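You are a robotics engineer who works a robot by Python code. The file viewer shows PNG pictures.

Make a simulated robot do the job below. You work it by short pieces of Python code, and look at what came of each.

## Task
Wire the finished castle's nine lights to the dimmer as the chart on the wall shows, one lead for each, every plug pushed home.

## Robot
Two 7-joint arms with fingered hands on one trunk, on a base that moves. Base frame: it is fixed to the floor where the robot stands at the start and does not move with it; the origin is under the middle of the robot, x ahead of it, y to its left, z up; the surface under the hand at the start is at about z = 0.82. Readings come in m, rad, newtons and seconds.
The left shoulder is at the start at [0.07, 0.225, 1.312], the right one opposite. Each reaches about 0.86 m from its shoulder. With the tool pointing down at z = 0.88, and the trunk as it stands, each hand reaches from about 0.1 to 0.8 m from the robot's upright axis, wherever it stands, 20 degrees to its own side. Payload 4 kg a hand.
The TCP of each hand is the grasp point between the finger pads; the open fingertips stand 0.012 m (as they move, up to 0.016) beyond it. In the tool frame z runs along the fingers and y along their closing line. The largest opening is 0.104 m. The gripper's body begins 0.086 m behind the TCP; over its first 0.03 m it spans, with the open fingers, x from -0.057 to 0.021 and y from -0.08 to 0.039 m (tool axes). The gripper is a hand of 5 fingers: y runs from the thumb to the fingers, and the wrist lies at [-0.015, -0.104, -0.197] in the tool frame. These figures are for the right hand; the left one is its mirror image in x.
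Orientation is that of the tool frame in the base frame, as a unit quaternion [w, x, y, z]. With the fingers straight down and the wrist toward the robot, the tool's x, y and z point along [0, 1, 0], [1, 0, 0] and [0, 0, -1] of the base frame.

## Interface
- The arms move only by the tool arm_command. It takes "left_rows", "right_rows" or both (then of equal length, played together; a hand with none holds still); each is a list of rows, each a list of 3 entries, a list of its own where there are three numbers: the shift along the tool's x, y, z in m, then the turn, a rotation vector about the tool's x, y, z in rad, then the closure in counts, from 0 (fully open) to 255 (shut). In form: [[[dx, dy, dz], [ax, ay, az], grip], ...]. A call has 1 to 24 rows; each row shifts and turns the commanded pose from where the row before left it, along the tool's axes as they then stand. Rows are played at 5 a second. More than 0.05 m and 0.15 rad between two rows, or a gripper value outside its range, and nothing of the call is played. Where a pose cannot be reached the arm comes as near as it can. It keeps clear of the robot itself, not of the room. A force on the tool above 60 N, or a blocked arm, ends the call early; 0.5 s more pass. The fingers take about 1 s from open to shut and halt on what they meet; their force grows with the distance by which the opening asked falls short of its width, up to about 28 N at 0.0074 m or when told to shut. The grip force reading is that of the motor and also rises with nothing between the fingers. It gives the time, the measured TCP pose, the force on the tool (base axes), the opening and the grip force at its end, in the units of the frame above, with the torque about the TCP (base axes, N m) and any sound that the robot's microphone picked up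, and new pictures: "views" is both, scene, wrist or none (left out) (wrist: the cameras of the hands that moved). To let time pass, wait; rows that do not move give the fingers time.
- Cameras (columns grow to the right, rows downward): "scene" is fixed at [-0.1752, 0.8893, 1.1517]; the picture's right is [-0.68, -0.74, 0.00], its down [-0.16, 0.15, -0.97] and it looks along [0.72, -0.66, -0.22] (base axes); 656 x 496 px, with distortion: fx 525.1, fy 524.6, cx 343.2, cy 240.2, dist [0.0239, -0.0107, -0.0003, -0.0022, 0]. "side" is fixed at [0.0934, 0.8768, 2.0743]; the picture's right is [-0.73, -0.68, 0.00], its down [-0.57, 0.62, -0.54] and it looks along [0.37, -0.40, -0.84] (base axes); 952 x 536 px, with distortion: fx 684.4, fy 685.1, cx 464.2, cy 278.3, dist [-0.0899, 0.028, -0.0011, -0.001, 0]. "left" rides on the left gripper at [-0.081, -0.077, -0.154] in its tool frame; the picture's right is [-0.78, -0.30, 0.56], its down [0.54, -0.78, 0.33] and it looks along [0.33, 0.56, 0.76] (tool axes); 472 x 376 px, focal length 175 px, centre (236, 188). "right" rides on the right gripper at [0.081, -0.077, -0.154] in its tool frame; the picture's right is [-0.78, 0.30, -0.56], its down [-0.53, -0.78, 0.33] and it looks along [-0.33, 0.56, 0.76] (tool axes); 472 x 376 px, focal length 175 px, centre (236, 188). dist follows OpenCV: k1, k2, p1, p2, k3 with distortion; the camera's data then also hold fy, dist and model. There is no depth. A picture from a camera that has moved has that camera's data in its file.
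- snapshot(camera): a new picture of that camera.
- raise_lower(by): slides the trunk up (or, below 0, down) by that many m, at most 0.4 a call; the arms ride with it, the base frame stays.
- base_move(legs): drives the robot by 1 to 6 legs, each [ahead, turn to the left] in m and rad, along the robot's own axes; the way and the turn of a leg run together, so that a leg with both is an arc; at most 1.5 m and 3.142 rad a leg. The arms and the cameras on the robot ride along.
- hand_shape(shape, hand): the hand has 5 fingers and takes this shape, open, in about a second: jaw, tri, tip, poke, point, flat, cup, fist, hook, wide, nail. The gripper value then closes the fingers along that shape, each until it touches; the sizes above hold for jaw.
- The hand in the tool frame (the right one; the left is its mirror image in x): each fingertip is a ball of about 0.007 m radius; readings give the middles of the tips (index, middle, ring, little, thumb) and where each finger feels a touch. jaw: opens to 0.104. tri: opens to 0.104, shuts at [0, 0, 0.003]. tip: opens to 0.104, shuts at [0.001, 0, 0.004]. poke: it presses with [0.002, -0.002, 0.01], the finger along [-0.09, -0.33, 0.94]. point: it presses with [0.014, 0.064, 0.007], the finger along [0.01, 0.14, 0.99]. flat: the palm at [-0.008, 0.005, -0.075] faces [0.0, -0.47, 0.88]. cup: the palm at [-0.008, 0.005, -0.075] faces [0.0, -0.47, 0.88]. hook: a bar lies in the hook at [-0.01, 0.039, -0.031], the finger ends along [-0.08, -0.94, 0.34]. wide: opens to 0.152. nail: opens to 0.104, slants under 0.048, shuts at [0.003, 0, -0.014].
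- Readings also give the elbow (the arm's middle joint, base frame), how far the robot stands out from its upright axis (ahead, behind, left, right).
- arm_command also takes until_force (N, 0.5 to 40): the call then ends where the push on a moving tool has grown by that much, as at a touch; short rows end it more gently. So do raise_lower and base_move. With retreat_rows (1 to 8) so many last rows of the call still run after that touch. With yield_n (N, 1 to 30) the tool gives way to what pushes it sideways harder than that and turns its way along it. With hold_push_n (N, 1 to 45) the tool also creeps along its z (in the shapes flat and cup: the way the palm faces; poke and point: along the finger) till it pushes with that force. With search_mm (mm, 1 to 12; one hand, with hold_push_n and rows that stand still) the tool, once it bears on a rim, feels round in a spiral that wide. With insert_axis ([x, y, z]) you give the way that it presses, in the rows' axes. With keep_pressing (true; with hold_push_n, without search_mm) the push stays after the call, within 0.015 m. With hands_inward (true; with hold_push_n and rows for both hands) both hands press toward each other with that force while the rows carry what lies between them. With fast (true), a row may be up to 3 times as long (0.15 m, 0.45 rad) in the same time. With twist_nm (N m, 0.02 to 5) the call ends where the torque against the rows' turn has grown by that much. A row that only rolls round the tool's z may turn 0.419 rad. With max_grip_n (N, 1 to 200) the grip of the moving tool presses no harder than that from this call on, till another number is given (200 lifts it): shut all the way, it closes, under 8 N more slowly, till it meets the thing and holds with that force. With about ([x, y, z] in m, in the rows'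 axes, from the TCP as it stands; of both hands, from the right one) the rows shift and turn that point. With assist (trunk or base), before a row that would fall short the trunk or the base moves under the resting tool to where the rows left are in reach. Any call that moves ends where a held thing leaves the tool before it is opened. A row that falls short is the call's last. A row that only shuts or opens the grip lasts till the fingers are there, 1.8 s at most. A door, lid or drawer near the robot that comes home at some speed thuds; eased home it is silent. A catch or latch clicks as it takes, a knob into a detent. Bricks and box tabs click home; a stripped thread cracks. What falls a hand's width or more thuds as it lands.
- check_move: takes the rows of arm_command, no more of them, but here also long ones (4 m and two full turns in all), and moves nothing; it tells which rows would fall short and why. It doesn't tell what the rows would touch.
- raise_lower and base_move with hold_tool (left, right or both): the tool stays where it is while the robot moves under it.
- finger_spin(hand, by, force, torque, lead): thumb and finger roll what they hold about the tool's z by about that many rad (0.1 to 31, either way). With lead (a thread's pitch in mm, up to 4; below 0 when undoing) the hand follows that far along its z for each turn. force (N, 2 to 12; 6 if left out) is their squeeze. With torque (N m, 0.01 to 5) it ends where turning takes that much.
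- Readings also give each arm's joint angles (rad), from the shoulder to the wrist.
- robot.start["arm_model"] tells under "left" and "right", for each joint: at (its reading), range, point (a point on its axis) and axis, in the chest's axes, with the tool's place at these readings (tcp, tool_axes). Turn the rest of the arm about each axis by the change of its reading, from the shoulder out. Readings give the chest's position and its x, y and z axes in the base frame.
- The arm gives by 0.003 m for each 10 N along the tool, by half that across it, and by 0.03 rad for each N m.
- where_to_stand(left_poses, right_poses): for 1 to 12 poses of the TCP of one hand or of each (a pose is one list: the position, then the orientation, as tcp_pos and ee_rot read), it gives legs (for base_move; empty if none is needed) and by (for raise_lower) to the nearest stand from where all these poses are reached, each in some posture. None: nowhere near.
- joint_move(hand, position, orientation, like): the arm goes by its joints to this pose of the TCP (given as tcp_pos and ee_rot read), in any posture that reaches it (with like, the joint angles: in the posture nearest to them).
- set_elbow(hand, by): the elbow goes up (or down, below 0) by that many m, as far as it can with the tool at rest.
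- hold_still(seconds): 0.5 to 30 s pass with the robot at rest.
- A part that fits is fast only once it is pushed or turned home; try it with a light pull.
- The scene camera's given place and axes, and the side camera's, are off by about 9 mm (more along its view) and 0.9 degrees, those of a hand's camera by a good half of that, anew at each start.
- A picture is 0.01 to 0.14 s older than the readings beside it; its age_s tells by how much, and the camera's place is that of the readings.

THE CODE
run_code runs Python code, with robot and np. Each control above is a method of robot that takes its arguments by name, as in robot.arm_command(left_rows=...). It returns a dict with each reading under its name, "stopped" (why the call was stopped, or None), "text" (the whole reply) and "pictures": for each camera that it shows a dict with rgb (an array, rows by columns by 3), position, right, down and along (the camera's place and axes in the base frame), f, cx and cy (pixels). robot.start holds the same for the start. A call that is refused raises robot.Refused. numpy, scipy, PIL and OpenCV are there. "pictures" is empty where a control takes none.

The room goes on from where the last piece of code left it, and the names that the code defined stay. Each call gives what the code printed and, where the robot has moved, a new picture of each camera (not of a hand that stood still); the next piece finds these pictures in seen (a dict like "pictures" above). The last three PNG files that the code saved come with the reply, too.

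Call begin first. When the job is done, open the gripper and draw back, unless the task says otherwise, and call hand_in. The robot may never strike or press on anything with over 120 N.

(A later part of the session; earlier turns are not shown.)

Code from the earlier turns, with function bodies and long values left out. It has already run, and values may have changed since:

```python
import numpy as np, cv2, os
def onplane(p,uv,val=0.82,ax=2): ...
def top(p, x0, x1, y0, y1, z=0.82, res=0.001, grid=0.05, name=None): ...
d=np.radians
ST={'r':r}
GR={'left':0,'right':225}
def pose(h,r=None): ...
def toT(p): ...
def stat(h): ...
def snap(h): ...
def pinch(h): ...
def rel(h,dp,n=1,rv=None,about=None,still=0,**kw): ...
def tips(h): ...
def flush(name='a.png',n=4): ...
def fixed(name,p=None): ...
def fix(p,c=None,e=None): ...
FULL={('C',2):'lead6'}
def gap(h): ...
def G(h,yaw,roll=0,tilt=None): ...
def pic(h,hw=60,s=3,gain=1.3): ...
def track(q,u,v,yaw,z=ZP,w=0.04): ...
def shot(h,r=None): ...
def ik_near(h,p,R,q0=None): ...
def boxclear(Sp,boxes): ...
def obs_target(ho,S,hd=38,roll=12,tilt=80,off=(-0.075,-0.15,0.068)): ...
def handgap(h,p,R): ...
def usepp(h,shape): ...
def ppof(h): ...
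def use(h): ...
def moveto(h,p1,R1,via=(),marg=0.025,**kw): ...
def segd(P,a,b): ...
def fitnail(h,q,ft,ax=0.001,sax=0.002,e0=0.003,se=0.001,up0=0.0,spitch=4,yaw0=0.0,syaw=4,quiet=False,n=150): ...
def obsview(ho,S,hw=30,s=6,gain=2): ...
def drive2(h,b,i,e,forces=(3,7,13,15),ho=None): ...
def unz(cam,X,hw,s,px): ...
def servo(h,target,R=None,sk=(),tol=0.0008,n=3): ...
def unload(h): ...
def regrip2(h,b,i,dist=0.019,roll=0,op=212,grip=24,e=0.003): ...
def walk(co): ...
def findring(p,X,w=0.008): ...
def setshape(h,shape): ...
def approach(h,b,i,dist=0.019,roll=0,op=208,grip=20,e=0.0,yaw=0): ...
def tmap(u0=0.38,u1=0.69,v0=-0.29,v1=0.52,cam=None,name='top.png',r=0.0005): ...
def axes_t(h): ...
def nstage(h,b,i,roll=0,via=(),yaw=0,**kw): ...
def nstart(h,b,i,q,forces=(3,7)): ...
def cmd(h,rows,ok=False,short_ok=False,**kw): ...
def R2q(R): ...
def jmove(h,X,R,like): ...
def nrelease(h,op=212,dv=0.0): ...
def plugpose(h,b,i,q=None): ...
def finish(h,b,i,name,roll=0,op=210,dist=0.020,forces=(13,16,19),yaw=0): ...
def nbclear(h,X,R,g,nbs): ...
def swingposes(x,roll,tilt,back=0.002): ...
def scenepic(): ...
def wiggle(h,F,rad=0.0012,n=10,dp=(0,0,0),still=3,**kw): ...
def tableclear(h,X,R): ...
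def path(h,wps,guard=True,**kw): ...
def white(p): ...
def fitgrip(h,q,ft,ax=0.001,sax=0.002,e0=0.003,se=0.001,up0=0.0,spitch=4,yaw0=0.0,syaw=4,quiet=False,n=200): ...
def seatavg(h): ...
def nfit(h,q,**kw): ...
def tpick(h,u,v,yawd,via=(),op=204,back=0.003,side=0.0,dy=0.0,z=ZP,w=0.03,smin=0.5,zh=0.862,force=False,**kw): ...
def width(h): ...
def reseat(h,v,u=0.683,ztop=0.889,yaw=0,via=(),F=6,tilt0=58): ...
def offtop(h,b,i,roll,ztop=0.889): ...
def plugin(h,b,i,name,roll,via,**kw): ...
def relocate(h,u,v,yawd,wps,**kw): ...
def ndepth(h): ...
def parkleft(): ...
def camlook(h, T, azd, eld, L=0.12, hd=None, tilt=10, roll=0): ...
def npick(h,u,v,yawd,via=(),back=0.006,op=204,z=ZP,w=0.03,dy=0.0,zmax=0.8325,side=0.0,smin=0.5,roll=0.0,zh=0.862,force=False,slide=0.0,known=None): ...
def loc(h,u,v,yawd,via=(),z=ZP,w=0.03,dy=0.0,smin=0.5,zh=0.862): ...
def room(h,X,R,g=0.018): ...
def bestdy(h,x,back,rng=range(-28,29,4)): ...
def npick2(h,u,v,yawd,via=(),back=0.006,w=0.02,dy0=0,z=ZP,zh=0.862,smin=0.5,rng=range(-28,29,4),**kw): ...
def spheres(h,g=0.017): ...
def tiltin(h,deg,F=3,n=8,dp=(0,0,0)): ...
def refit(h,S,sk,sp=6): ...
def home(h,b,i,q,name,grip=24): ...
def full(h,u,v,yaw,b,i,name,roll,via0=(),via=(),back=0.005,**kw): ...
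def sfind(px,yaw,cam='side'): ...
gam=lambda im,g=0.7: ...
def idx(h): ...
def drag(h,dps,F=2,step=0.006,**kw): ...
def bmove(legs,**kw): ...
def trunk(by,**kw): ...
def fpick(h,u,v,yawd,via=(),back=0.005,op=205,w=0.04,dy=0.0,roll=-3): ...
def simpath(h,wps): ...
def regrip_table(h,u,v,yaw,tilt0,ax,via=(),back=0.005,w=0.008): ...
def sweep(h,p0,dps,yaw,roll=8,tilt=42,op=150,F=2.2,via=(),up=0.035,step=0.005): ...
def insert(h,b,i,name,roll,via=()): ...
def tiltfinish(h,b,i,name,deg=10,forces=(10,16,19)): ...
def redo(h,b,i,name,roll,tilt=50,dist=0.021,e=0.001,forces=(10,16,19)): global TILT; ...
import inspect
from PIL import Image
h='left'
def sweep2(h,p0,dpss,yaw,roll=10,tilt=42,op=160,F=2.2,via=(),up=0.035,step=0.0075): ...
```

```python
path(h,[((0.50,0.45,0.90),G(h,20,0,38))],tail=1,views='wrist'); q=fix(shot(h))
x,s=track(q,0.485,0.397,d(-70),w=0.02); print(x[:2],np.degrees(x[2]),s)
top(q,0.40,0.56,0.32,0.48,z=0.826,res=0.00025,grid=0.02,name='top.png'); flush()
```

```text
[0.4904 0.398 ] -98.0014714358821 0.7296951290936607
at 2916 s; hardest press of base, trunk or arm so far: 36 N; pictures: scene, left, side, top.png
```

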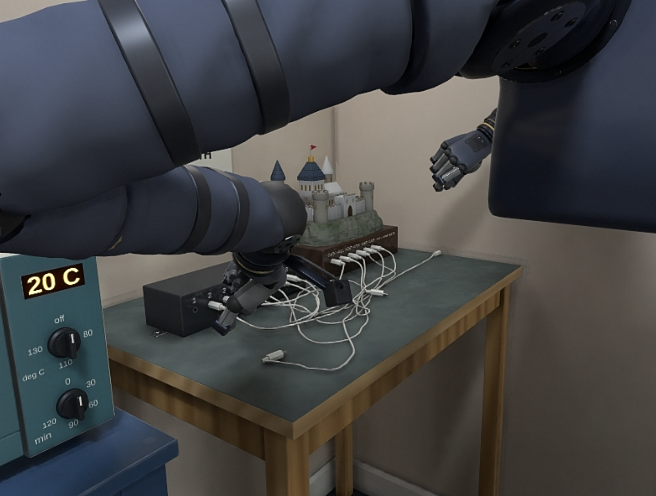

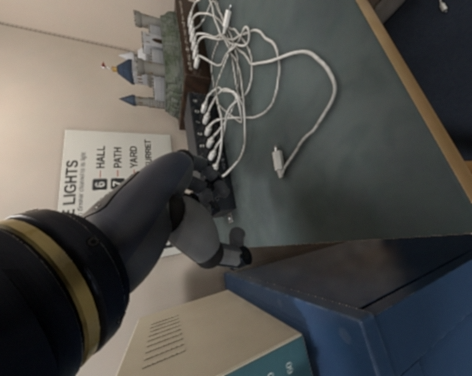

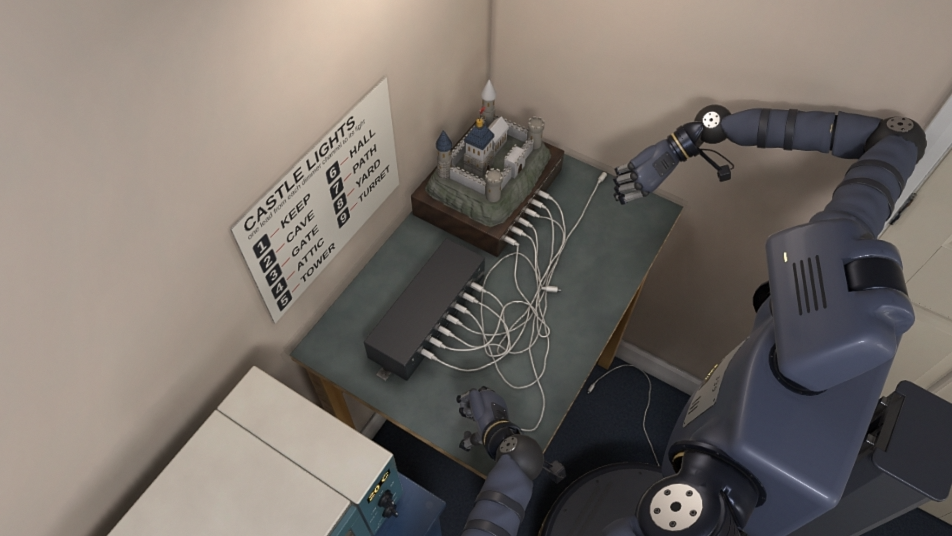

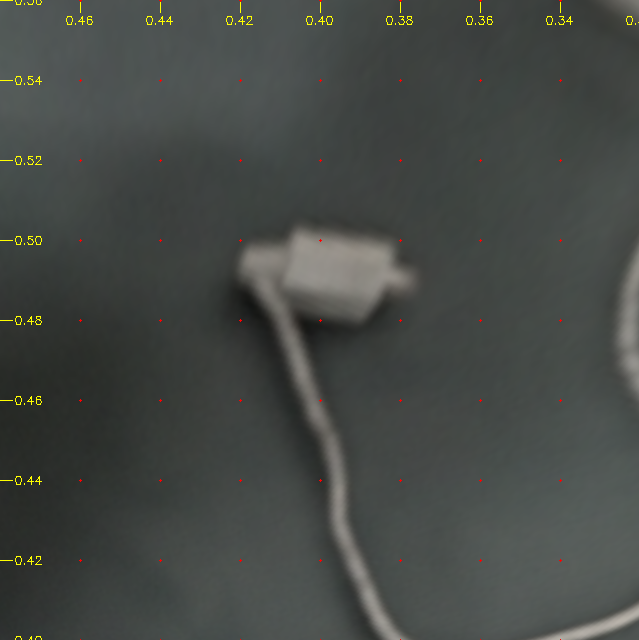

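```python
def arc(tail,angs,rads):
    P=[np.array(tail)+r*np.array([np.cos(d(a)),np.sin(d(a))]) for a,r in zip(angs,rads)]
    return P[0],[tuple(np.r_[P[k+1]-P[k],0]) for k in range(len(P)-1)]
s0,dps=arc((0.4935,0.419),(-132,-105,-75,-45,-15),(0.040,0.034,0.033,0.033,0.033))
sweep2(h,s0,[dps],0,roll=10,step=0.005,up=0.03)
path(h,[((0.50,0.42,0.87),G(h,15,0,38))],tail=1,views='wrist'); q=fix(shot(h))
top(q,0.42,0.58,0.34,0.50,z=0.826,res=0.00025,grid=0.02,name='top.png')
x,s=track(q,0.513,0.42,d(10),w=0.025); print(x[:2],np.degrees(x[2]),s); flush()
```

```text
STOPPED left stopped in row 7 (left hand): the force on the tool changed by as much as was asked; the commanded pose now lies on the row's line, as far along as the tool got
  index [0.4683 0.3888 0.8275]
  index [0.5268 0.408  0.8286]
  tips [-0.0009  0.026  -0.0142 -0.002  -0.0287 -0.0152] w 0.0397 gf 0.0 touch [[-0.0059, 0.0245, -0.0079], None, None, None, None] F [-0.7 -1.4  3.2]
[0.5319 0.4231] 35.529517808948 0.8052253387714143
at 2934 s; hardest press of base, trunk or arm so far: 36 N; pictures: scene, left, side, top.png, a.png
```

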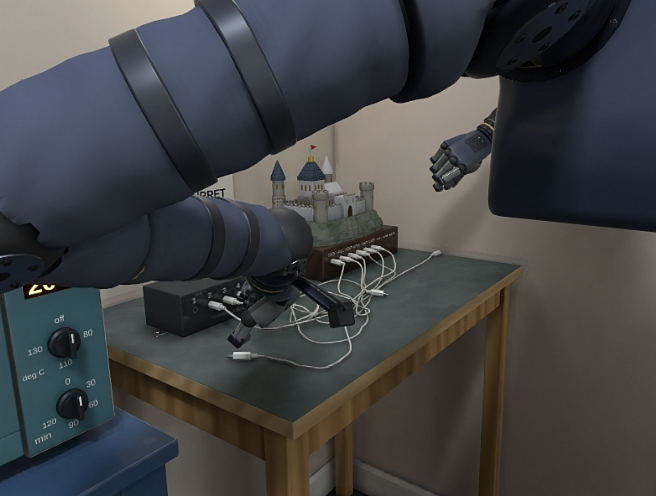

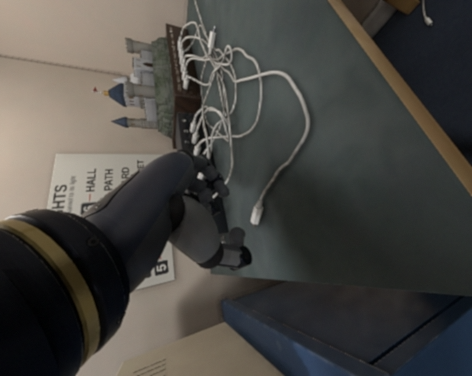

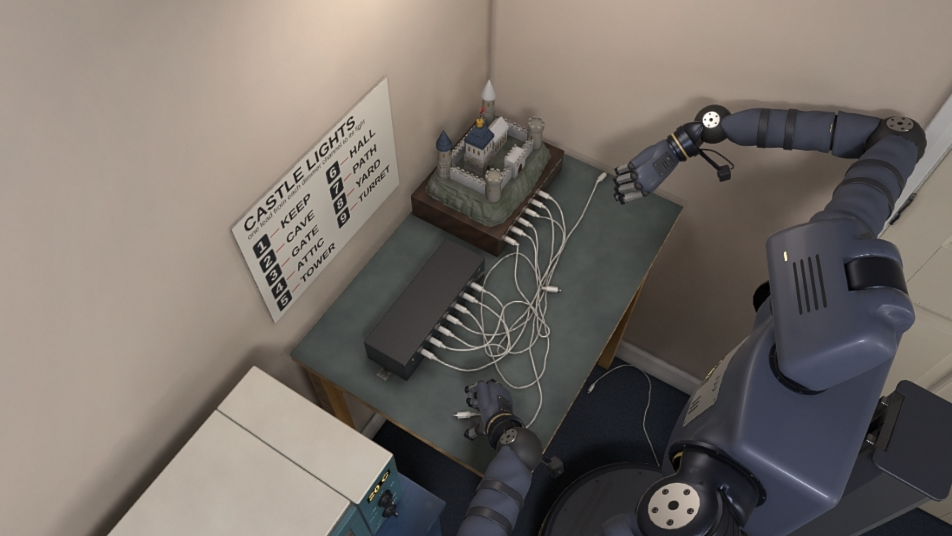

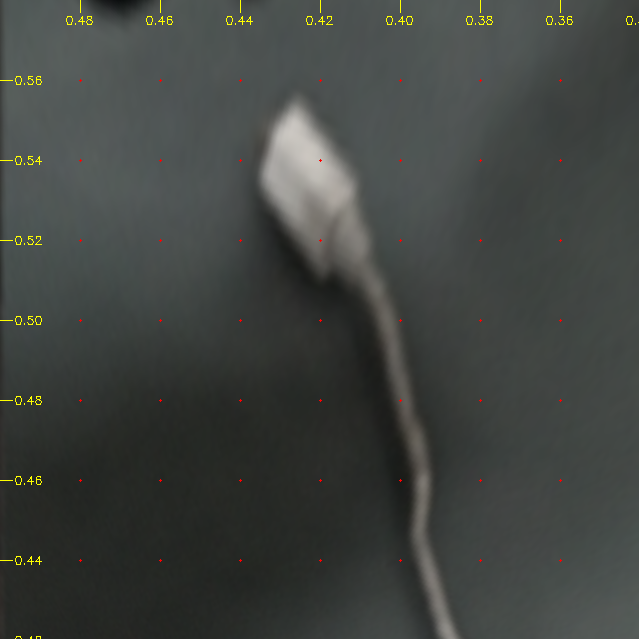

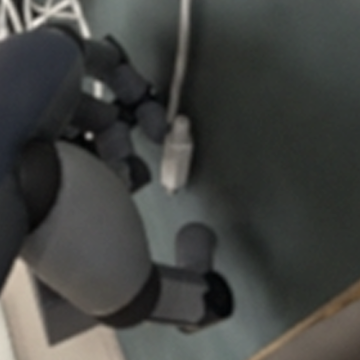

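```python
TILT=d(38)
ok=npick2(h,0.532,0.423,35,back=0.006,roll=-3,op=205,w=0.02,rng=range(-8,9,4))
print(ok,width(h)); stat(h)
if ok and width(h)>0.005:
    print(insert(h,'D',1,'lead5',-20,via=[((0.56,0.41,0.872),G(h,10,-10))]))
stat(h); flush()
```

```text
t 2939.7 at [0.5298 0.4243] 36.3 0.81
t 2941.2 at [0.5275 0.4234] 37.1 0.81
  dy 0 room 72.2
STOPPED left stopped in row 6 (left hand): the force on the tool changed by as much as was asked; the commanded pose now lies on the row's line, as far along as the tool got
  touch [0.5242 0.42   0.8289]
  tips [-0.0014  0.0166 -0.0129 -0.0028 -0.0179 -0.0156] w 0.0198 gf 0.0 touch [None, None, None, None, [-0.0078, -0.0155, -0.0073]] F [0.5 0.5 2.6]
  tips [-0.0038  0.0101 -0.013  -0.0028 -0.0131 -0.0154] w 0.0073 gf 6.3 touch [[-0.0034, 0.0039, -0.0089], None, None, None, [-0.0035, -0.0077, -0.0104]] F [-0.   0.3  4. ]
  z 0.8286 depth 0.00455
  tips [-0.0038  0.0101 -0.013  -0.0028 -0.0131 -0.0154] w 0.0068 gf 5.2 touch [[-0.0022, 0.0044, -0.0103], None, None, None, [-0.0015, -0.0071, -0.0105]] F [ 0.8 -1.  -0.5]
True 0.0068
left p [0.5317 0.425  0.8305] F [ 0.8 -1.  -0.5] w 0.0068 gf 5.2 elb [0.322 0.749 1.054] q [ 0.77  0.74 -1.56  2.06 -0.15 -1.15  0.6 ]
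  tips [-0.0034  0.0087 -0.0133 -0.0028 -0.0131 -0.0154] w 0.0067 gf 5.1 touch [[-0.0017, 0.0034, -0.0101], None, None, None, [-0.0018, -0.0077, -0.0094]] F [ 0.7  0.2 -0.9]
no rings
  nailfit: ax 5.3 e 1.8 yaw -1.3 noseup 4.3 score 28.5
t 2953.0 tip-sock [-10.    2.   -0.4]
no rings
  nailfit: ax 5.5 e 1.9 yaw -1.3 noseup 4.6 score 26.9
t 2955.0 tip-sock [-9.1 -0.7  1.2] axis [1.    0.001 0.006]
  tips [-0.0034  0.0087 -0.0133 -0.0028 -0.0131 -0.0154] w 0.0067 gf 5.4 touch [[-0.0014, 0.0033, -0.0101], None, None, None, [-0.0008, -0.0077, -0.0101]] F [-0.4 -0.  -0.7]
  clear at home (0.0081, 'dimmer', 8)
  pre [-2.4 -4.   2.3]
  pre [-2.4 -4.6  2.3]
  tips [-0.004   0.0085 -0.0139 -0.0028 -0.0131 -0.0154] w 0.0064 gf 6.5 touch [[-0.0037, 0.0043, -0.0112], None, None, None, [-0.0012, -0.0075, -0.0099]] F [-2.2  1.6  0.1]
  mean F [-0.9593  0.3069  0.02  ]
t 2960.5 F 3 rigid [ 0.9 -0.5  0.9] pinch [-25.9  -1.4   3.2]
D 1 front face -8.2 mm yaw 0.6 pitch -0.0 score 0.63
  tips [-0.005   0.0089 -0.0145 -0.0028 -0.0131 -0.0154] w 0.0062 gf 11.6 touch [[-0.003, 0.0038, -0.0098], None, None, None, [-0.0001, -0.0077, -0.008]] F [-6.8  0.3 -0.5]
  mean F [-6.2895  1.0788 -0.78  ]
t 2964.0 F 5 rigid [ 5.8  1.2 -0.5] pinch [-21.    0.3   1.8]
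D 1 front face -5.4 mm yaw -1.8 pitch 4.3 score 0.60
  tips [-0.004   0.0082 -0.0136 -0.004  -0.0129 -0.0151] w 0.0053 gf 23.8 touch [[-0.0007, 0.0041, -0.0073], None, None, None, [-0.0008, -0.0076, -0.0086]] F [-12.1  -0.5  -0.3]
  mean F [-8.7846 -0.7728  1.38  ]
t 2966.8 F 10 rigid [ 7.2  1.4 -1.4] pinch [-19.7   0.5   1.1]
D 1 front face -4.2 mm yaw -2.2 pitch 6.2 score 0.50
  tips [-0.004   0.0082 -0.0136 -0.004  -0.0129 -0.0151] w 0.0053 gf 24.2 touch [[-0.0011, 0.0036, -0.009], None, None, None, [-0.0011, -0.0082, -0.0081]] F [-16.4   0.9   1.6]
  mean F [-14.4805   1.2202   1.3   ]
t 2969.8 F 16 rigid [ 8.6  0.3 -1.4] pinch [-18.3  -0.5   1.1]
D 1 front face -5.1 mm yaw -2.0 pitch 5.8 score 0.52
  tips [-0.004   0.0082 -0.0136 -0.0058 -0.0138 -0.0152] w 0.0055 gf 24.2 touch [[-0.0004, 0.0042, -0.0096], None, None, None, [-0.003, -0.0083, -0.0085]] F [-16.9  -0.3   5.8]
  mean F [-15.7378   1.2485   2.89  ]
t 2972.7 F 19 rigid [15.5  0.5  0.9] pinch [-11.3  -0.2   3.4]
D 1 front face -2.4 mm yaw -0.8 pitch 2.4 score 0.68
False
left p [0.6587 0.3921 0.8554] F [-16.9  -0.3   5.8] w 0.0055 gf 24.2 elb [0.38  0.74  1.134] q [ 1.17  0.72 -1.8   1.42  0.11  0.24  0.49]
at 2973 s; hardest press of base, trunk or arm so far: 39 N; pictures: scene, right, left, side, a.png
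```

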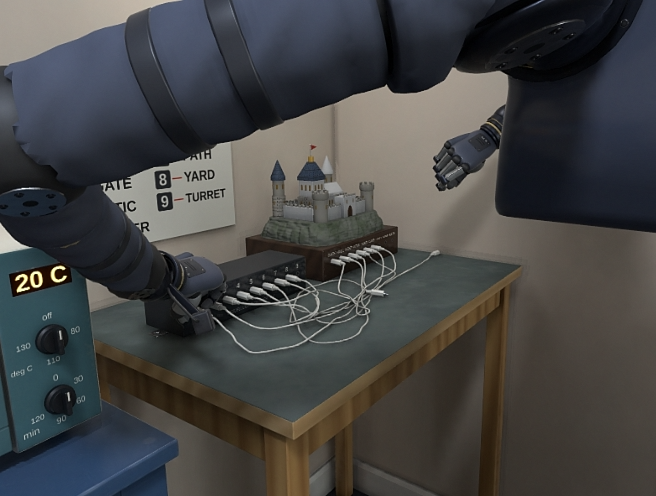

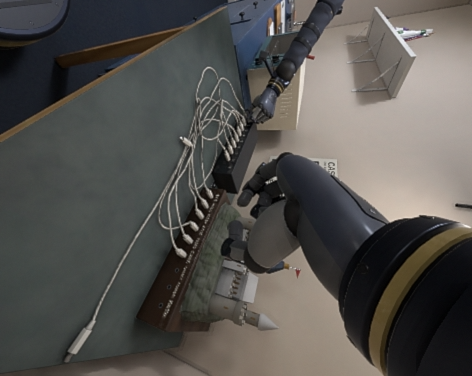

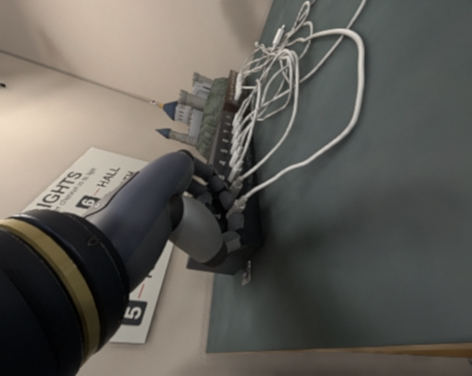

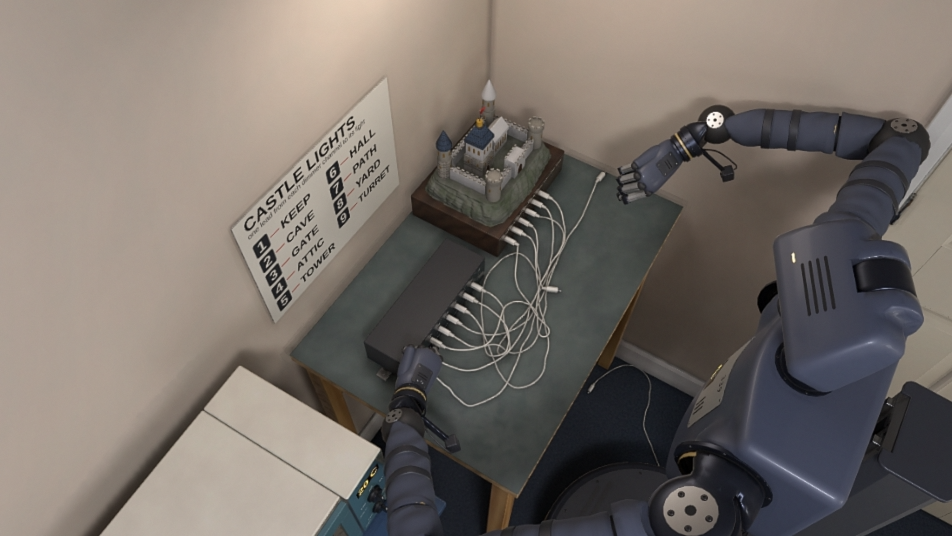

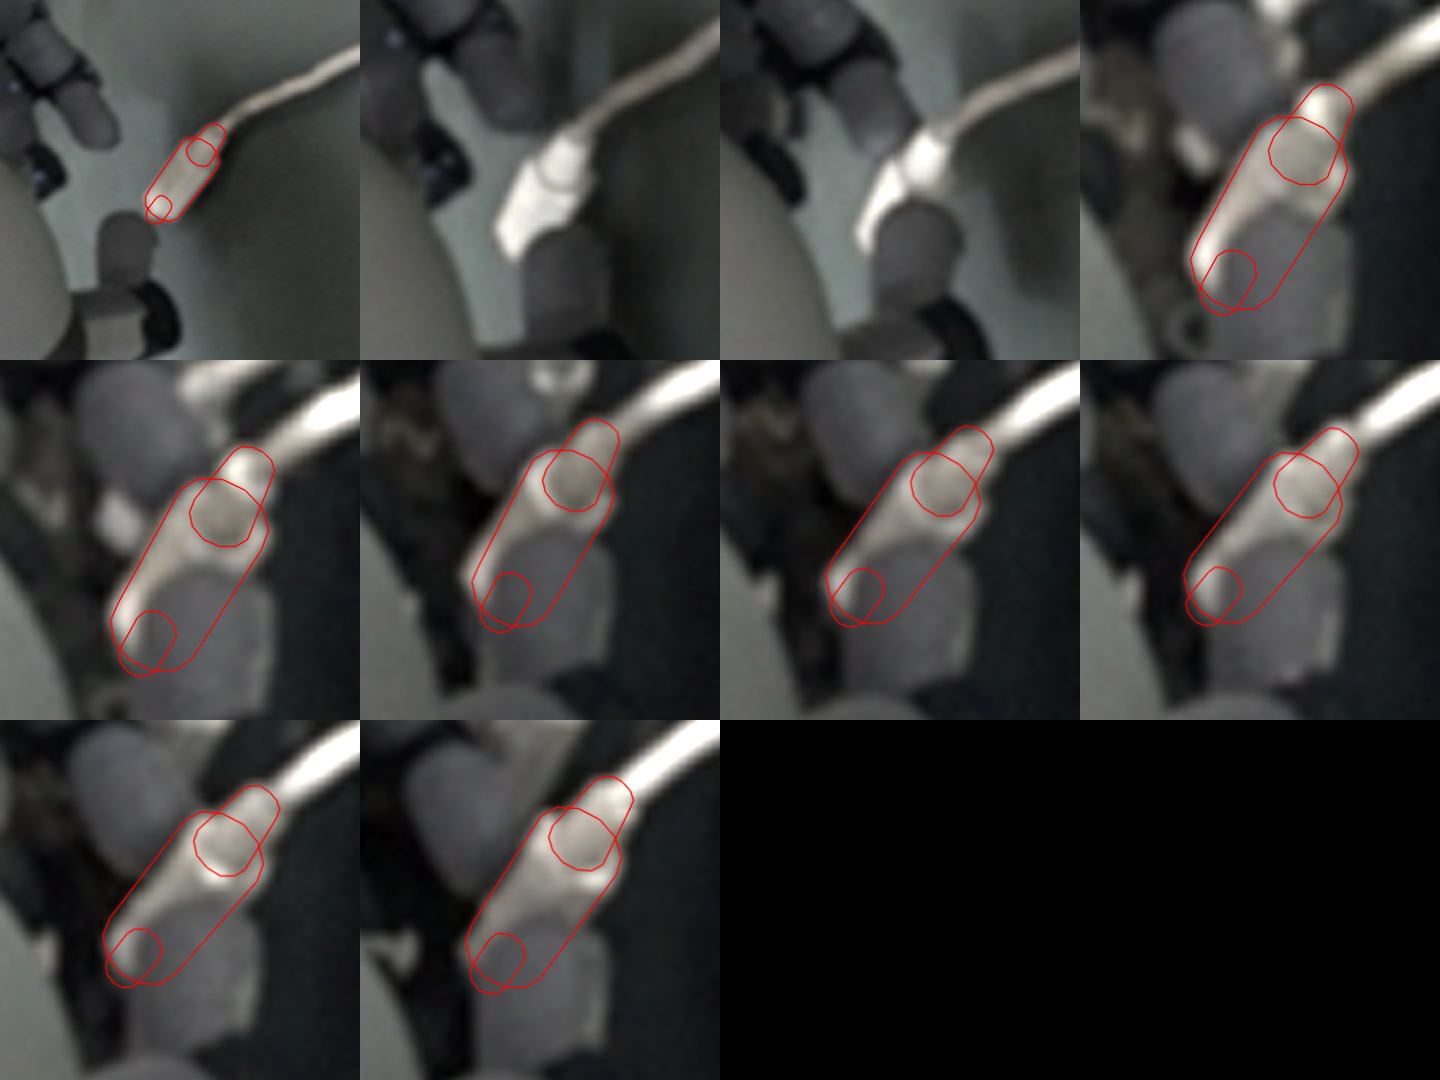

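```python
c=fixed('side',toT(robot.snapshot(camera='side')['pictures']['side']))
for nm,a,b in (('back',(255,367),(241,367)),('front',(393,455),(382,449))):
    A_=onplane(c,a,1.03); B_=onplane(c,b,1.03); print(nm,A_,B_,np.linalg.norm(A_-B_))
r=ST['r']; print({k:r[k] for k in r if k in ('robot x, y, heading','chest position','heard')})
p_,R_=pose(h); print('wrist',p_+R_@np.array([0.015,-0.104,-0.197]))
im=Image.fromarray(robot.snapshot(camera='side')['pictures']['side']['rgb']).crop((200,320,500,536)).resize((1500,1080),Image.LANCZOS); im.save('a.png')
print([k for k in r.keys()])
```

```text
back [0.831 0.612 1.03 ] [0.8515 0.6251 1.03  ] 0.024355426350218617
front [0.542  0.6108 1.03  ] [0.5625 0.6121 1.03  ] 0.020547737789985705
{'robot x, y, heading': [-0.0133, 0.3297, 0.136], 'chest position': [-0.0185, 0.3288, 1.2392]}
wrist [0.5667 0.5527 0.9803]
['stopped', 'text', 'clock', 'left_tcp_pos', 'left_ee_rot', 'left_wrist_force', 'left_mean force', 'left_torque', 'left_grip_width', 'left_grasp_force', 'left_shape', 'left_fingertips', 'left_touch', 'left_joint angles', 'left_elbow', 'right_tcp_pos', 'right_ee_rot', 'right_wrist_force', 'right_mean force', 'right_torque', 'right_grip_width', 'right_grasp_force', 'right_shape', 'right_fingertips', 'right_joint angles', 'right_elbow', "left joints allow a turn about the tool's z of", 'the left forearm leant on something, up to 32 N', 'trunk travel left (down, up)', 'robot x, y, heading', 'stands out', 'chest position', 'chest axes', 'hardest press of base, trunk or arm so far', 'stops so far', 'pictures']
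at 2979 s; hardest press of base, trunk or arm so far: 39 N; pictures: a.png
```

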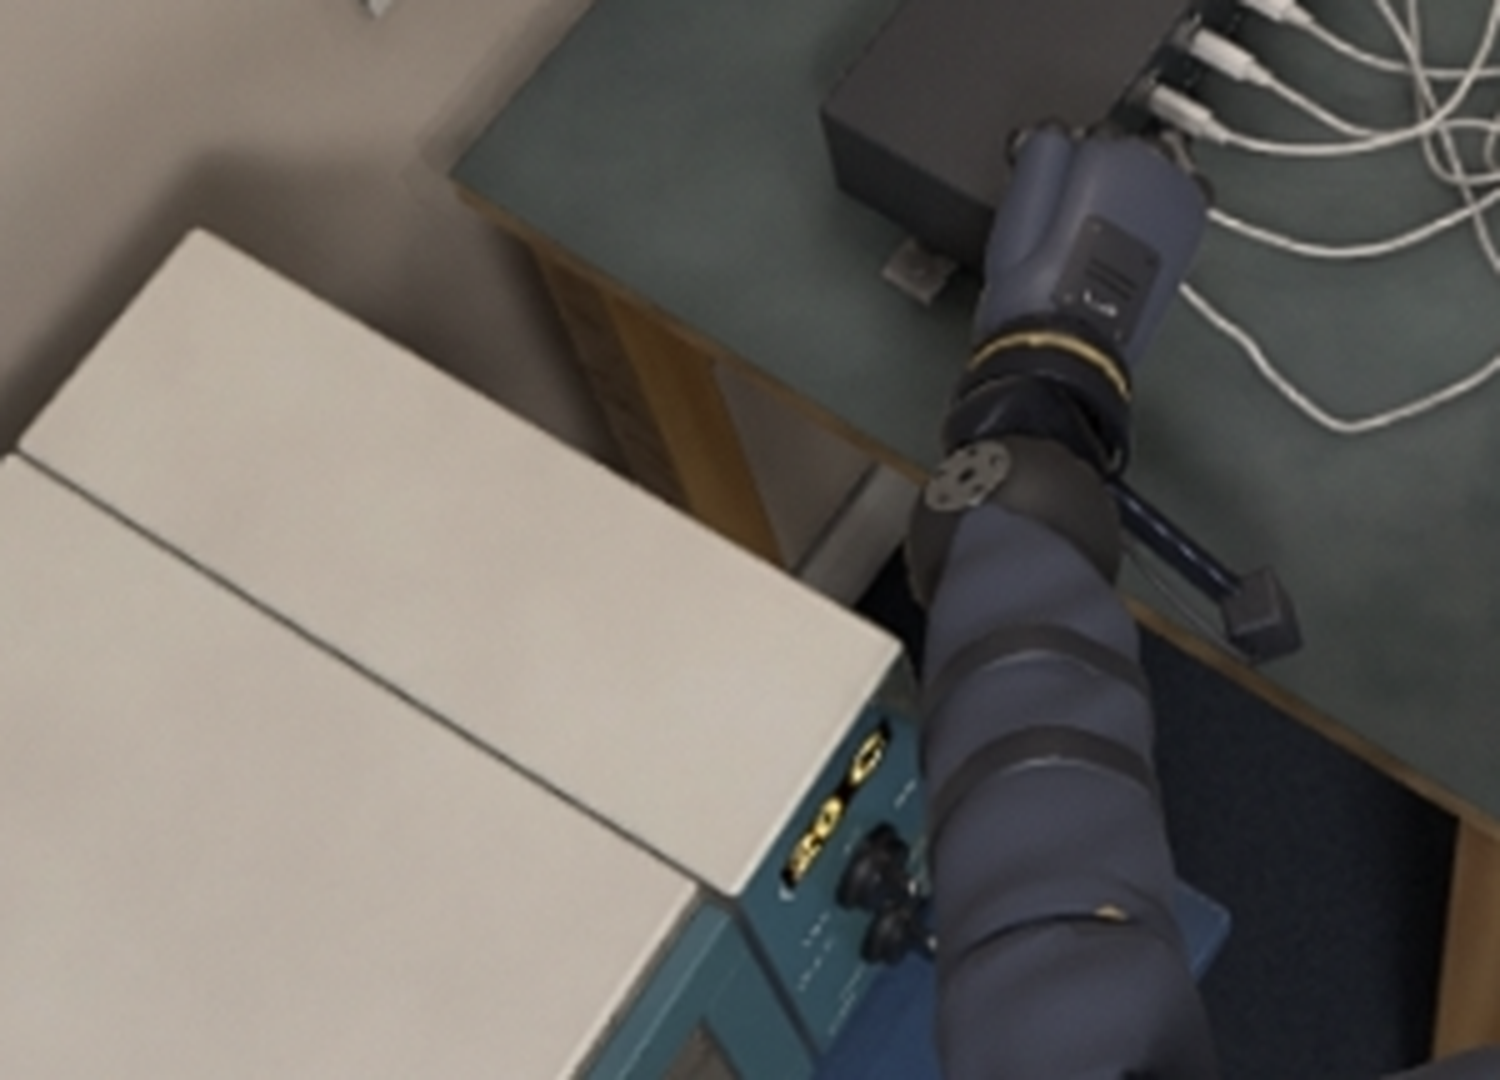

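```python
GR[h]=212
rel(h,(-0.004,0,0),n=1,still=3,ok=True); tips(h); print([k for k in ST['r'] if 'leant' in k])
X=pinch(h); R=pose(h)[1]; up=-(R@axes_t(h)[1])
path(h,[(X+[-0.006,0,0]+up*0.012,None,0.007),(X+[-0.04,0,0.035],G(h,0,-5,42),0.02)],tail=1,views='wrist',ok=True); print([k for k in ST['r'] if 'leant' in k]); stat(h)
plugpose(h,'D',1)
_cmd1=cmd
def cmd(h,rows,*a,**kw):
    r=_cmd1(h,rows,*a,**kw)
    L=[k for k in r if 'leant' in k]
    if L: raise RuntimeError('LEANT '+str(L))
    return r
flush()
```

```text
>> heard snap
  tips [-0.0036  0.0135 -0.0143 -0.0066 -0.0181 -0.0142] w 0.017 gf 0.1 touch [None, [0.015, 0.0231, -0.0255], None, None, None] F [-8.3 -1.4  1. ]
['the left forearm leant on something, up to 28 N']
['the left forearm leant on something, up to 26 N']
left p [0.6335 0.4021 0.8876] F [ 0.7 -0.  -0.3] w 0.0179 gf 0.0 elb [0.388 0.754 1.195] q [ 1.41  0.78 -2.01  1.79  0.08 -0.26  0.47]
D 1 front face -1.3 mm yaw -1.1 pitch 1.4 score 0.90
at 2987 s; hardest press of base, trunk or arm so far: 39 N; pictures: scene, right, left, side, a.png
```

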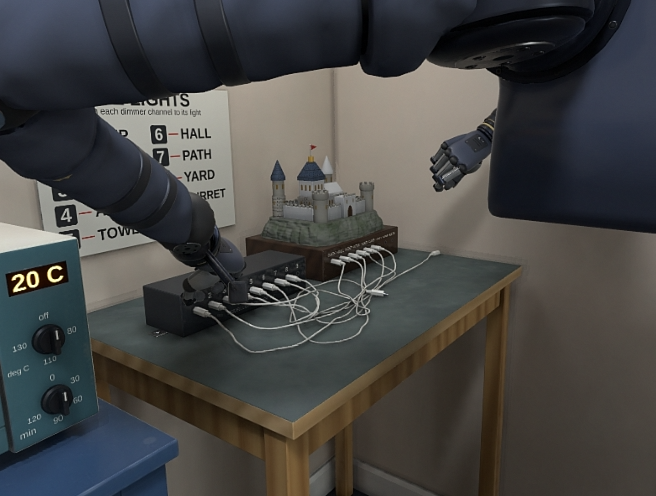

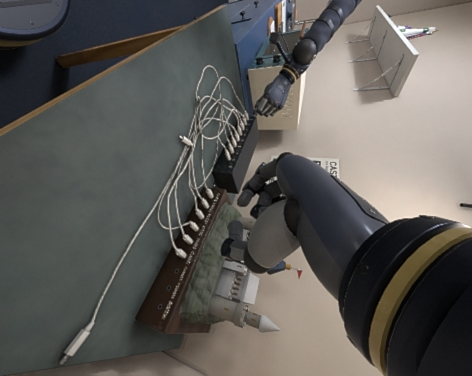

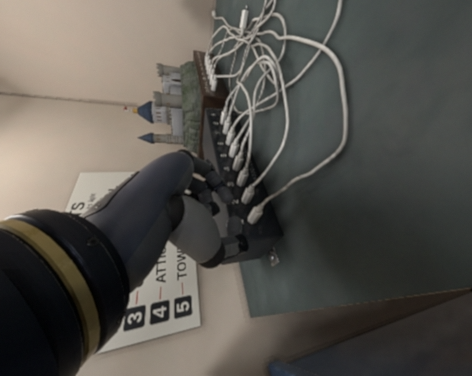

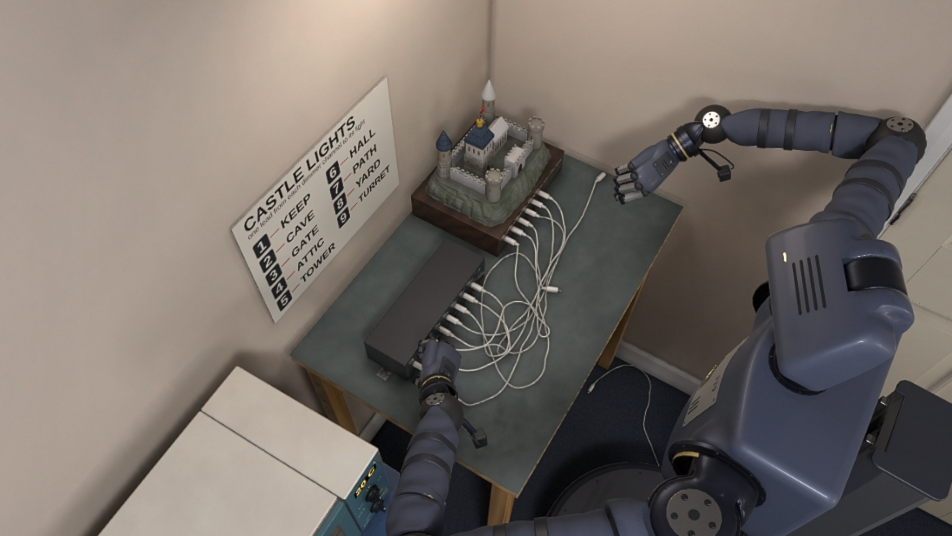

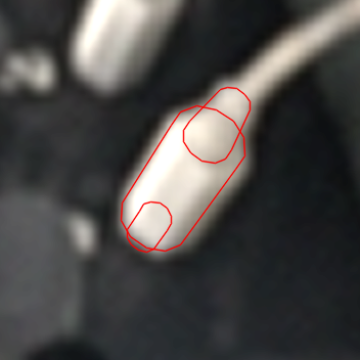

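```python
FULL[('D',1)]='lead5'; TILT=d(42)
h='left'; use(h); GR[h]=205
path(h,[((0.55,0.42,0.96),G(h,0,5)),((0.52,0.50,1.08),G(h,0,0))],tail=1); stat(h)
c=fixed('side',toT(robot.snapshot(camera='side')['pictures']['side'])); print(onplane(c,(379,448),1.03),onplane(c,(238,367),1.03))
bmove([[-0.33,0]]); stat('left'); stat('right')
```

```text
left p [0.5316 0.5021 1.0687] F [-0.4 -0.8  1. ] w 0.0209 gf 0.0 elb [0.242 0.86  1.269] q [ 2.05  1.33 -2.14  2.36  1.23 -0.51 -0.56]
[0.5675 0.6134 1.03  ] [0.8559 0.6279 1.03  ]
base [-0.29  0.35] hd -2.9 None None [0.485, 0.27, 0.613, 0.612]
left p [0.1887 0.5203 1.0705] F [-0.6 -0.5  0.1] w 0.0209 gf 0.0 elb [-0.103  0.878  1.275] q [ 2.05  1.33 -2.14  2.36  1.22 -0.51 -0.55]
right p [ 0.1414 -0.08    1.0092] F [ 0.1 -0.3  0.2] w 0.0177 gf 0.0 elb [-0.274 -0.21   1.251] q [ 1.21  1.73 -1.5   1.92 -0.7   0.7   0.92]
at 2998 s; hardest press of base, trunk or arm so far: 39 N; pictures: scene, right, left, side
```

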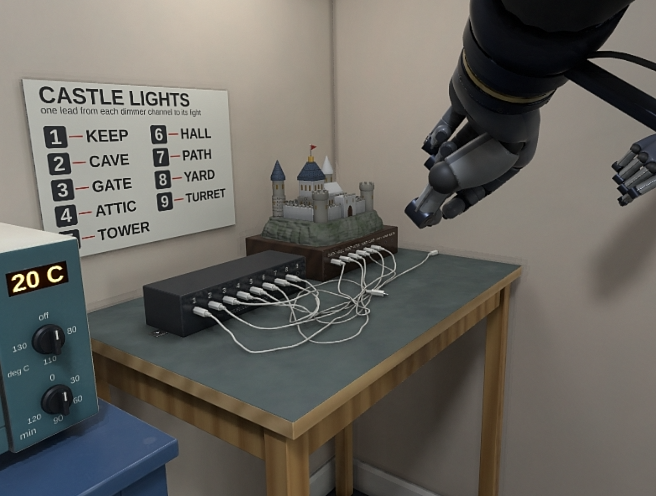

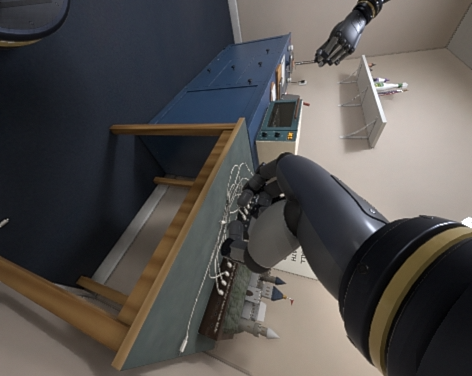

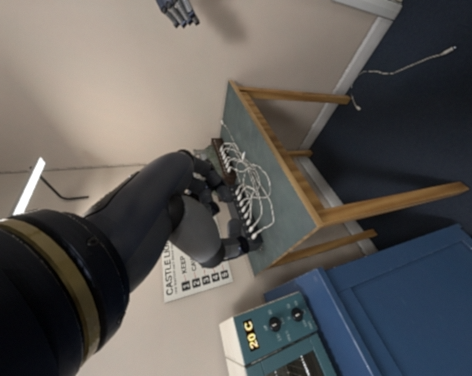

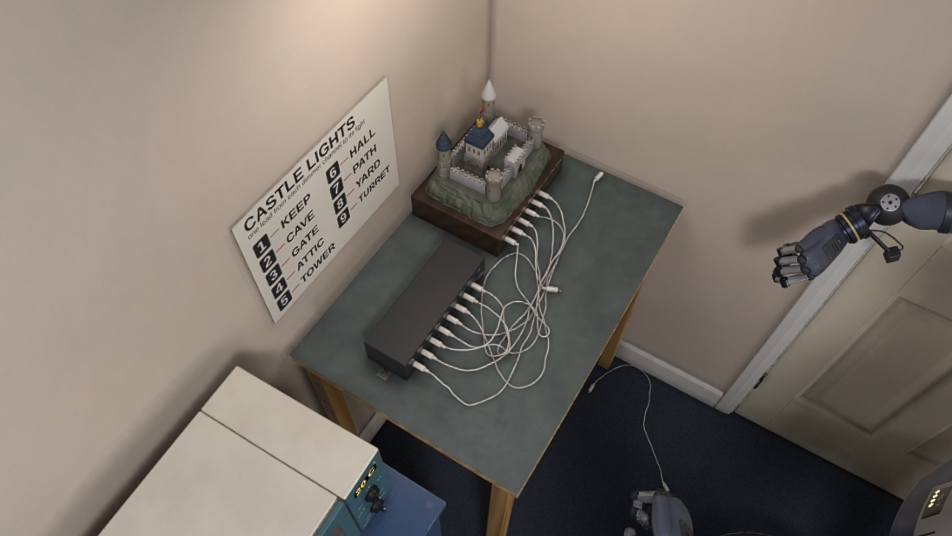

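```python
h='right'; use(h); GR[h]=205; TILT=d(38)
path(h,[((0.08,0.0,1.02),G(h,-20,0))],tail=0); stat(h)
trunk(-0.35); trunk(-0.35); stat(h); stat('left')
print([k for k in ST['r'] if 'leant' in k], ST['r']['trunk travel left (down, up)'])
path(h,[((0.06,0.02,0.12),G(h,-40,0,35))],tail=1,views='wrist'); q=fix(shot(h)); stat(h)
top(q,-0.05,0.20,-0.12,0.14,z=0.005,res=0.0004,grid=0.02,name='top.png')
x,s=track(q,0.05,0.02,d(140),z=0.0055,w=0.04); print(x[:2],np.degrees(x[2]),s)
```

```text
right p [ 0.0933 -0.0033  1.0098] F [ 0.4 -0.4  0.2] w 0.0207 gf 0.0 elb [-0.298 -0.202  1.288] q [ 0.95  1.84 -1.34  2.41 -1.82  0.32  2.31]
chest z 0.8951 None None
chest z 0.5456 None None
right p [ 0.0928 -0.0037  0.3118] F [-0.4 -0.3 -0.4] w 0.0207 gf 0.1 elb [-0.3   -0.199  0.59 ] q [ 0.94  1.84 -1.34  2.41 -1.83  0.31  2.32]
left p [0.191  0.5208 0.3701] F [ 0.6 -0.9 -0.3] w 0.0209 gf 0.1 elb [-0.098  0.881  0.576] q [ 2.03  1.33 -2.15  2.35  1.2  -0.5  -0.54]
[] [-0.039, 0.901]
  !! right hand out of reach, approached as far as the arm can: row 4 (row 4: joint 3, 7 at its end (1 is at the shoulder); short by 0.023 m and 0.035 rad)
right p [0.0804 0.0041 0.2189] F [ 0.3 -1.   0.7] w 0.0207 gf 0.0 elb [-0.29  -0.206  0.511] q [ 1.88  1.77 -2.52  2.38 -2.73  0.4   3.03]
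Traceback (most recent call last):
  File "code136", line 10, in path
    return _path0(h,wps,**kw)
  File "code40", line 17, in path
    r=cmd(h,rows[i:i+24],**k2)
  File "code255", line 8, in cmd
    r=_cmd1(h,rows,*a,**kw)
  File "code129", line 6, in cmd
    if not short_ok: stat(h); raise Halt('fell short')
                              ^^^^^^^^^^^^^^^^^^^^^^^^
Halt: fell short
at 3017 s; hardest press of base, trunk or arm so far: 39 N; pictures: scene, right, left, side
```

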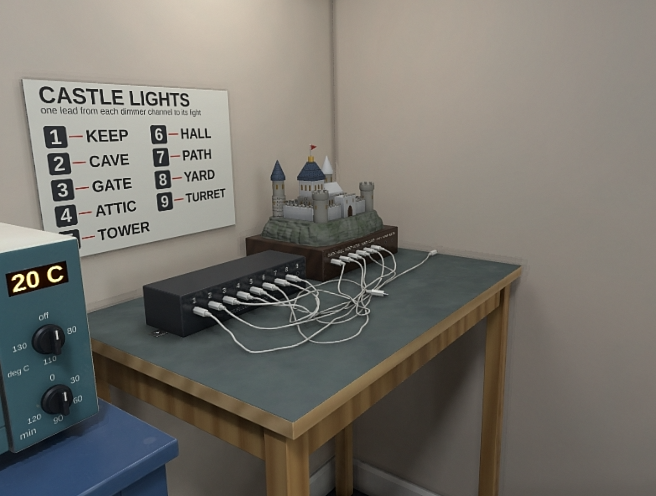

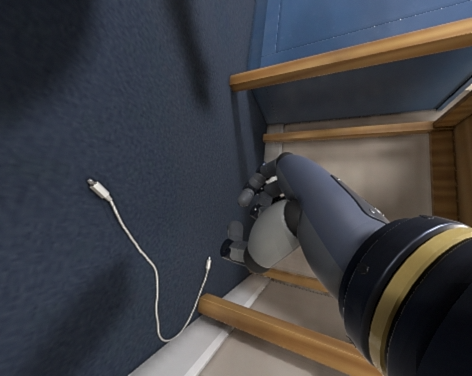

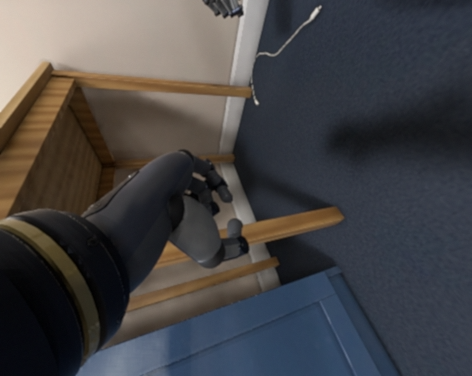

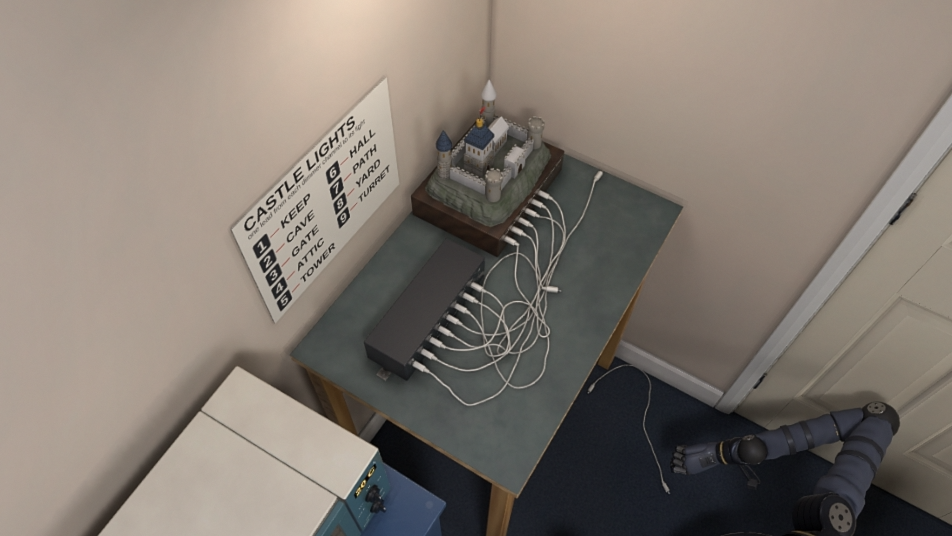

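```python
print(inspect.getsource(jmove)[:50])
import types
for like in ([1.0,1.2,-1.4,1.6,0.3,-0.6,0.3],[0.8,0.8,-1.0,1.8,0.0,0.0,0.5],[1.2,1.5,-1.5,2.0,0.8,-0.5,-0.4]):
    for X in ((0.06,0.02,0.14),(0.05,0.02,0.006)):
        try: print(like,X,ik_near(h,np.array(X),G(h,-40,0,35),np.array(like)))
        except Exception as e: print(e)
q=fix(snap(h)); x,s=track(q,0.05,0.02,d(140),z=0.0055,w=0.04); print(x[:2],np.degrees(x[2]),s)
print([ (j['range']) for j in robot.start['arm_model']['right']['joints']] if 'joints' in robot.start['arm_model']['right'] else robot.start['arm_model']['right'].keys())
```

```text
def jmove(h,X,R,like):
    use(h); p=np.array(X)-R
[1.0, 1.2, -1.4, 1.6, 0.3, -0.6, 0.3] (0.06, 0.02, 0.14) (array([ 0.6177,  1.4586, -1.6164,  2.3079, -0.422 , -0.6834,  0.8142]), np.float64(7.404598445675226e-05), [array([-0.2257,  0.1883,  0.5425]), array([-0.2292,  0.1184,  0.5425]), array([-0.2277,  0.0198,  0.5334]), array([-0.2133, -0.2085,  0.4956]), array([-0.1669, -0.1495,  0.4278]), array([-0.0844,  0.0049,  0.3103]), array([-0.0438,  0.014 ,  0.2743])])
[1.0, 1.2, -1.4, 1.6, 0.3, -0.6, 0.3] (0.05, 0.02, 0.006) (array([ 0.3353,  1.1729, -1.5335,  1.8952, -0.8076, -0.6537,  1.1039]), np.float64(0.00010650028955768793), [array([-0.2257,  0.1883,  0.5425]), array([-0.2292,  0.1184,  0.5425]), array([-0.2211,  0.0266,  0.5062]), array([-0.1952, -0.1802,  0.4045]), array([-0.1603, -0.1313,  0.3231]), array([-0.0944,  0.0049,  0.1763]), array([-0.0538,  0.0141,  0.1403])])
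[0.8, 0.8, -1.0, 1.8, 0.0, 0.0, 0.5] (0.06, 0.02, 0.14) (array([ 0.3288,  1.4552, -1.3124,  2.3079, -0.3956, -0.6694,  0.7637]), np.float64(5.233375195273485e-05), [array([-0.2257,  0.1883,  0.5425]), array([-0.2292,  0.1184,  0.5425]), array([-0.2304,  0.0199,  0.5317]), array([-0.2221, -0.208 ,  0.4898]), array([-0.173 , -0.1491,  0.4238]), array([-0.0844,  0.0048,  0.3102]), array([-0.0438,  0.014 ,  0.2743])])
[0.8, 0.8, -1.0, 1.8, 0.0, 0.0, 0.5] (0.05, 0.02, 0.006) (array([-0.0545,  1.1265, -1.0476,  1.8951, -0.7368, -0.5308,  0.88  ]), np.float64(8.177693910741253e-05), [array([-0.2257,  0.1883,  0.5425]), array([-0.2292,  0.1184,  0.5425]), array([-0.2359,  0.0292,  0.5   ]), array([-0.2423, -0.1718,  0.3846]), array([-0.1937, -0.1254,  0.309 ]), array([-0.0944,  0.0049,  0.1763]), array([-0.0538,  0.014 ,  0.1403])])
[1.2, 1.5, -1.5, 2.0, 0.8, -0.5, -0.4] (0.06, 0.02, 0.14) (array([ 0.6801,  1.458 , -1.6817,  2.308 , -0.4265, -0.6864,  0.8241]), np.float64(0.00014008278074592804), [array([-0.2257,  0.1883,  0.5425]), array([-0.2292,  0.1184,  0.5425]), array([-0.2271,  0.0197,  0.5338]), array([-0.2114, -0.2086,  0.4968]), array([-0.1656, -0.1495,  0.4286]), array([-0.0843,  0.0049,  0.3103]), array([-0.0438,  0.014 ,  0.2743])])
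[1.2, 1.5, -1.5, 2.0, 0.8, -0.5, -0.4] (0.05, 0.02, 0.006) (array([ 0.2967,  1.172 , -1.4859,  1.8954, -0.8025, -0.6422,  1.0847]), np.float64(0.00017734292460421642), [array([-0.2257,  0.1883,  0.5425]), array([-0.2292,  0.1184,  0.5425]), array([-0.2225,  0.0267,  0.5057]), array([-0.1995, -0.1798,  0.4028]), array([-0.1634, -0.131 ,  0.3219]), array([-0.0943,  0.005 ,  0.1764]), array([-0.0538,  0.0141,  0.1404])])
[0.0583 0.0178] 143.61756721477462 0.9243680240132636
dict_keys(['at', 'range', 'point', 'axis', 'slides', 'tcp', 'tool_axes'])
at 3022 s; hardest press of base, trunk or arm so far: 39 N; pictures: none, as the robot has not moved
```

```python
jmove(h,(0.06,0.02,0.14),G(h,-36,0,35),[0.62,1.46,-1.62,2.31,-0.42,-0.68,0.81]); stat(h); print([k for k in ST['r'] if 'leant' in k])
ok=fpick(h,0.058,0.018,143.6,dy=-180,back=0.002,w=0.015); print(ok,width(h)); stat(h); flush()
```

```text
None
right p [0.0695 0.0144 0.1303] F [ 0.4 -0.4  0.6] w 0.0207 gf 0.1 elb [-0.211 -0.209  0.498] q [ 0.59  1.45 -1.58  2.23 -0.46 -0.57  0.82]
right p [0.0695 0.0144 0.1303] F [ 0.4 -0.4  0.6] w 0.0207 gf 0.1 elb [-0.211 -0.209  0.498] q [ 0.59  1.45 -1.58  2.23 -0.46 -0.57  0.82]
[]
t 3031.5 at [0.0573 0.0205] 142.9 0.91
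t 3033.3 at [0.0546 0.0212] 143.2 0.93
STOPPED right stopped in row 6 (right hand): the force on the tool changed by as much as was asked; the commanded pose now lies on the row's line, as far along as the tool got
  touch [0.0554 0.0204 0.0086]
  tips [ 0.003   0.0176 -0.0141  0.003  -0.0181 -0.0155] w 0.0209 gf 0.0 touch [None, None, None, None, [0.0078, -0.0139, -0.0083]] F [1.  0.7 3.9]
  tips [ 0.0038  0.0097 -0.0124  0.0021 -0.0129 -0.0151] w 0.0072 gf 5.5 touch [[0.0028, 0.0036, -0.011], None, None, None, [0.002, -0.0077, -0.0104]] F [0.8 0.1 2.2]
  z 0.0083 depth 0.0030500000000000006
  tips [ 0.0039  0.0095 -0.013   0.0023 -0.0125 -0.0151] w 0.006 gf 5.3 touch [[0.0028, 0.0032, -0.0122], None, None, None, [0.0018, -0.0082, -0.0113]] F [-0.3  0.6 -0.4]
True 0.006
right p [0.0635 0.0136 0.01  ] F [-0.3  0.6 -0.4] w 0.006 gf 5.3 elb [-0.2   -0.177  0.406] q [ 0.29  1.18 -1.48  1.84 -1.   -0.6   1.24]
at 3043 s; hardest press of base, trunk or arm so far: 39 N; pictures: scene, right, side, a.png
```

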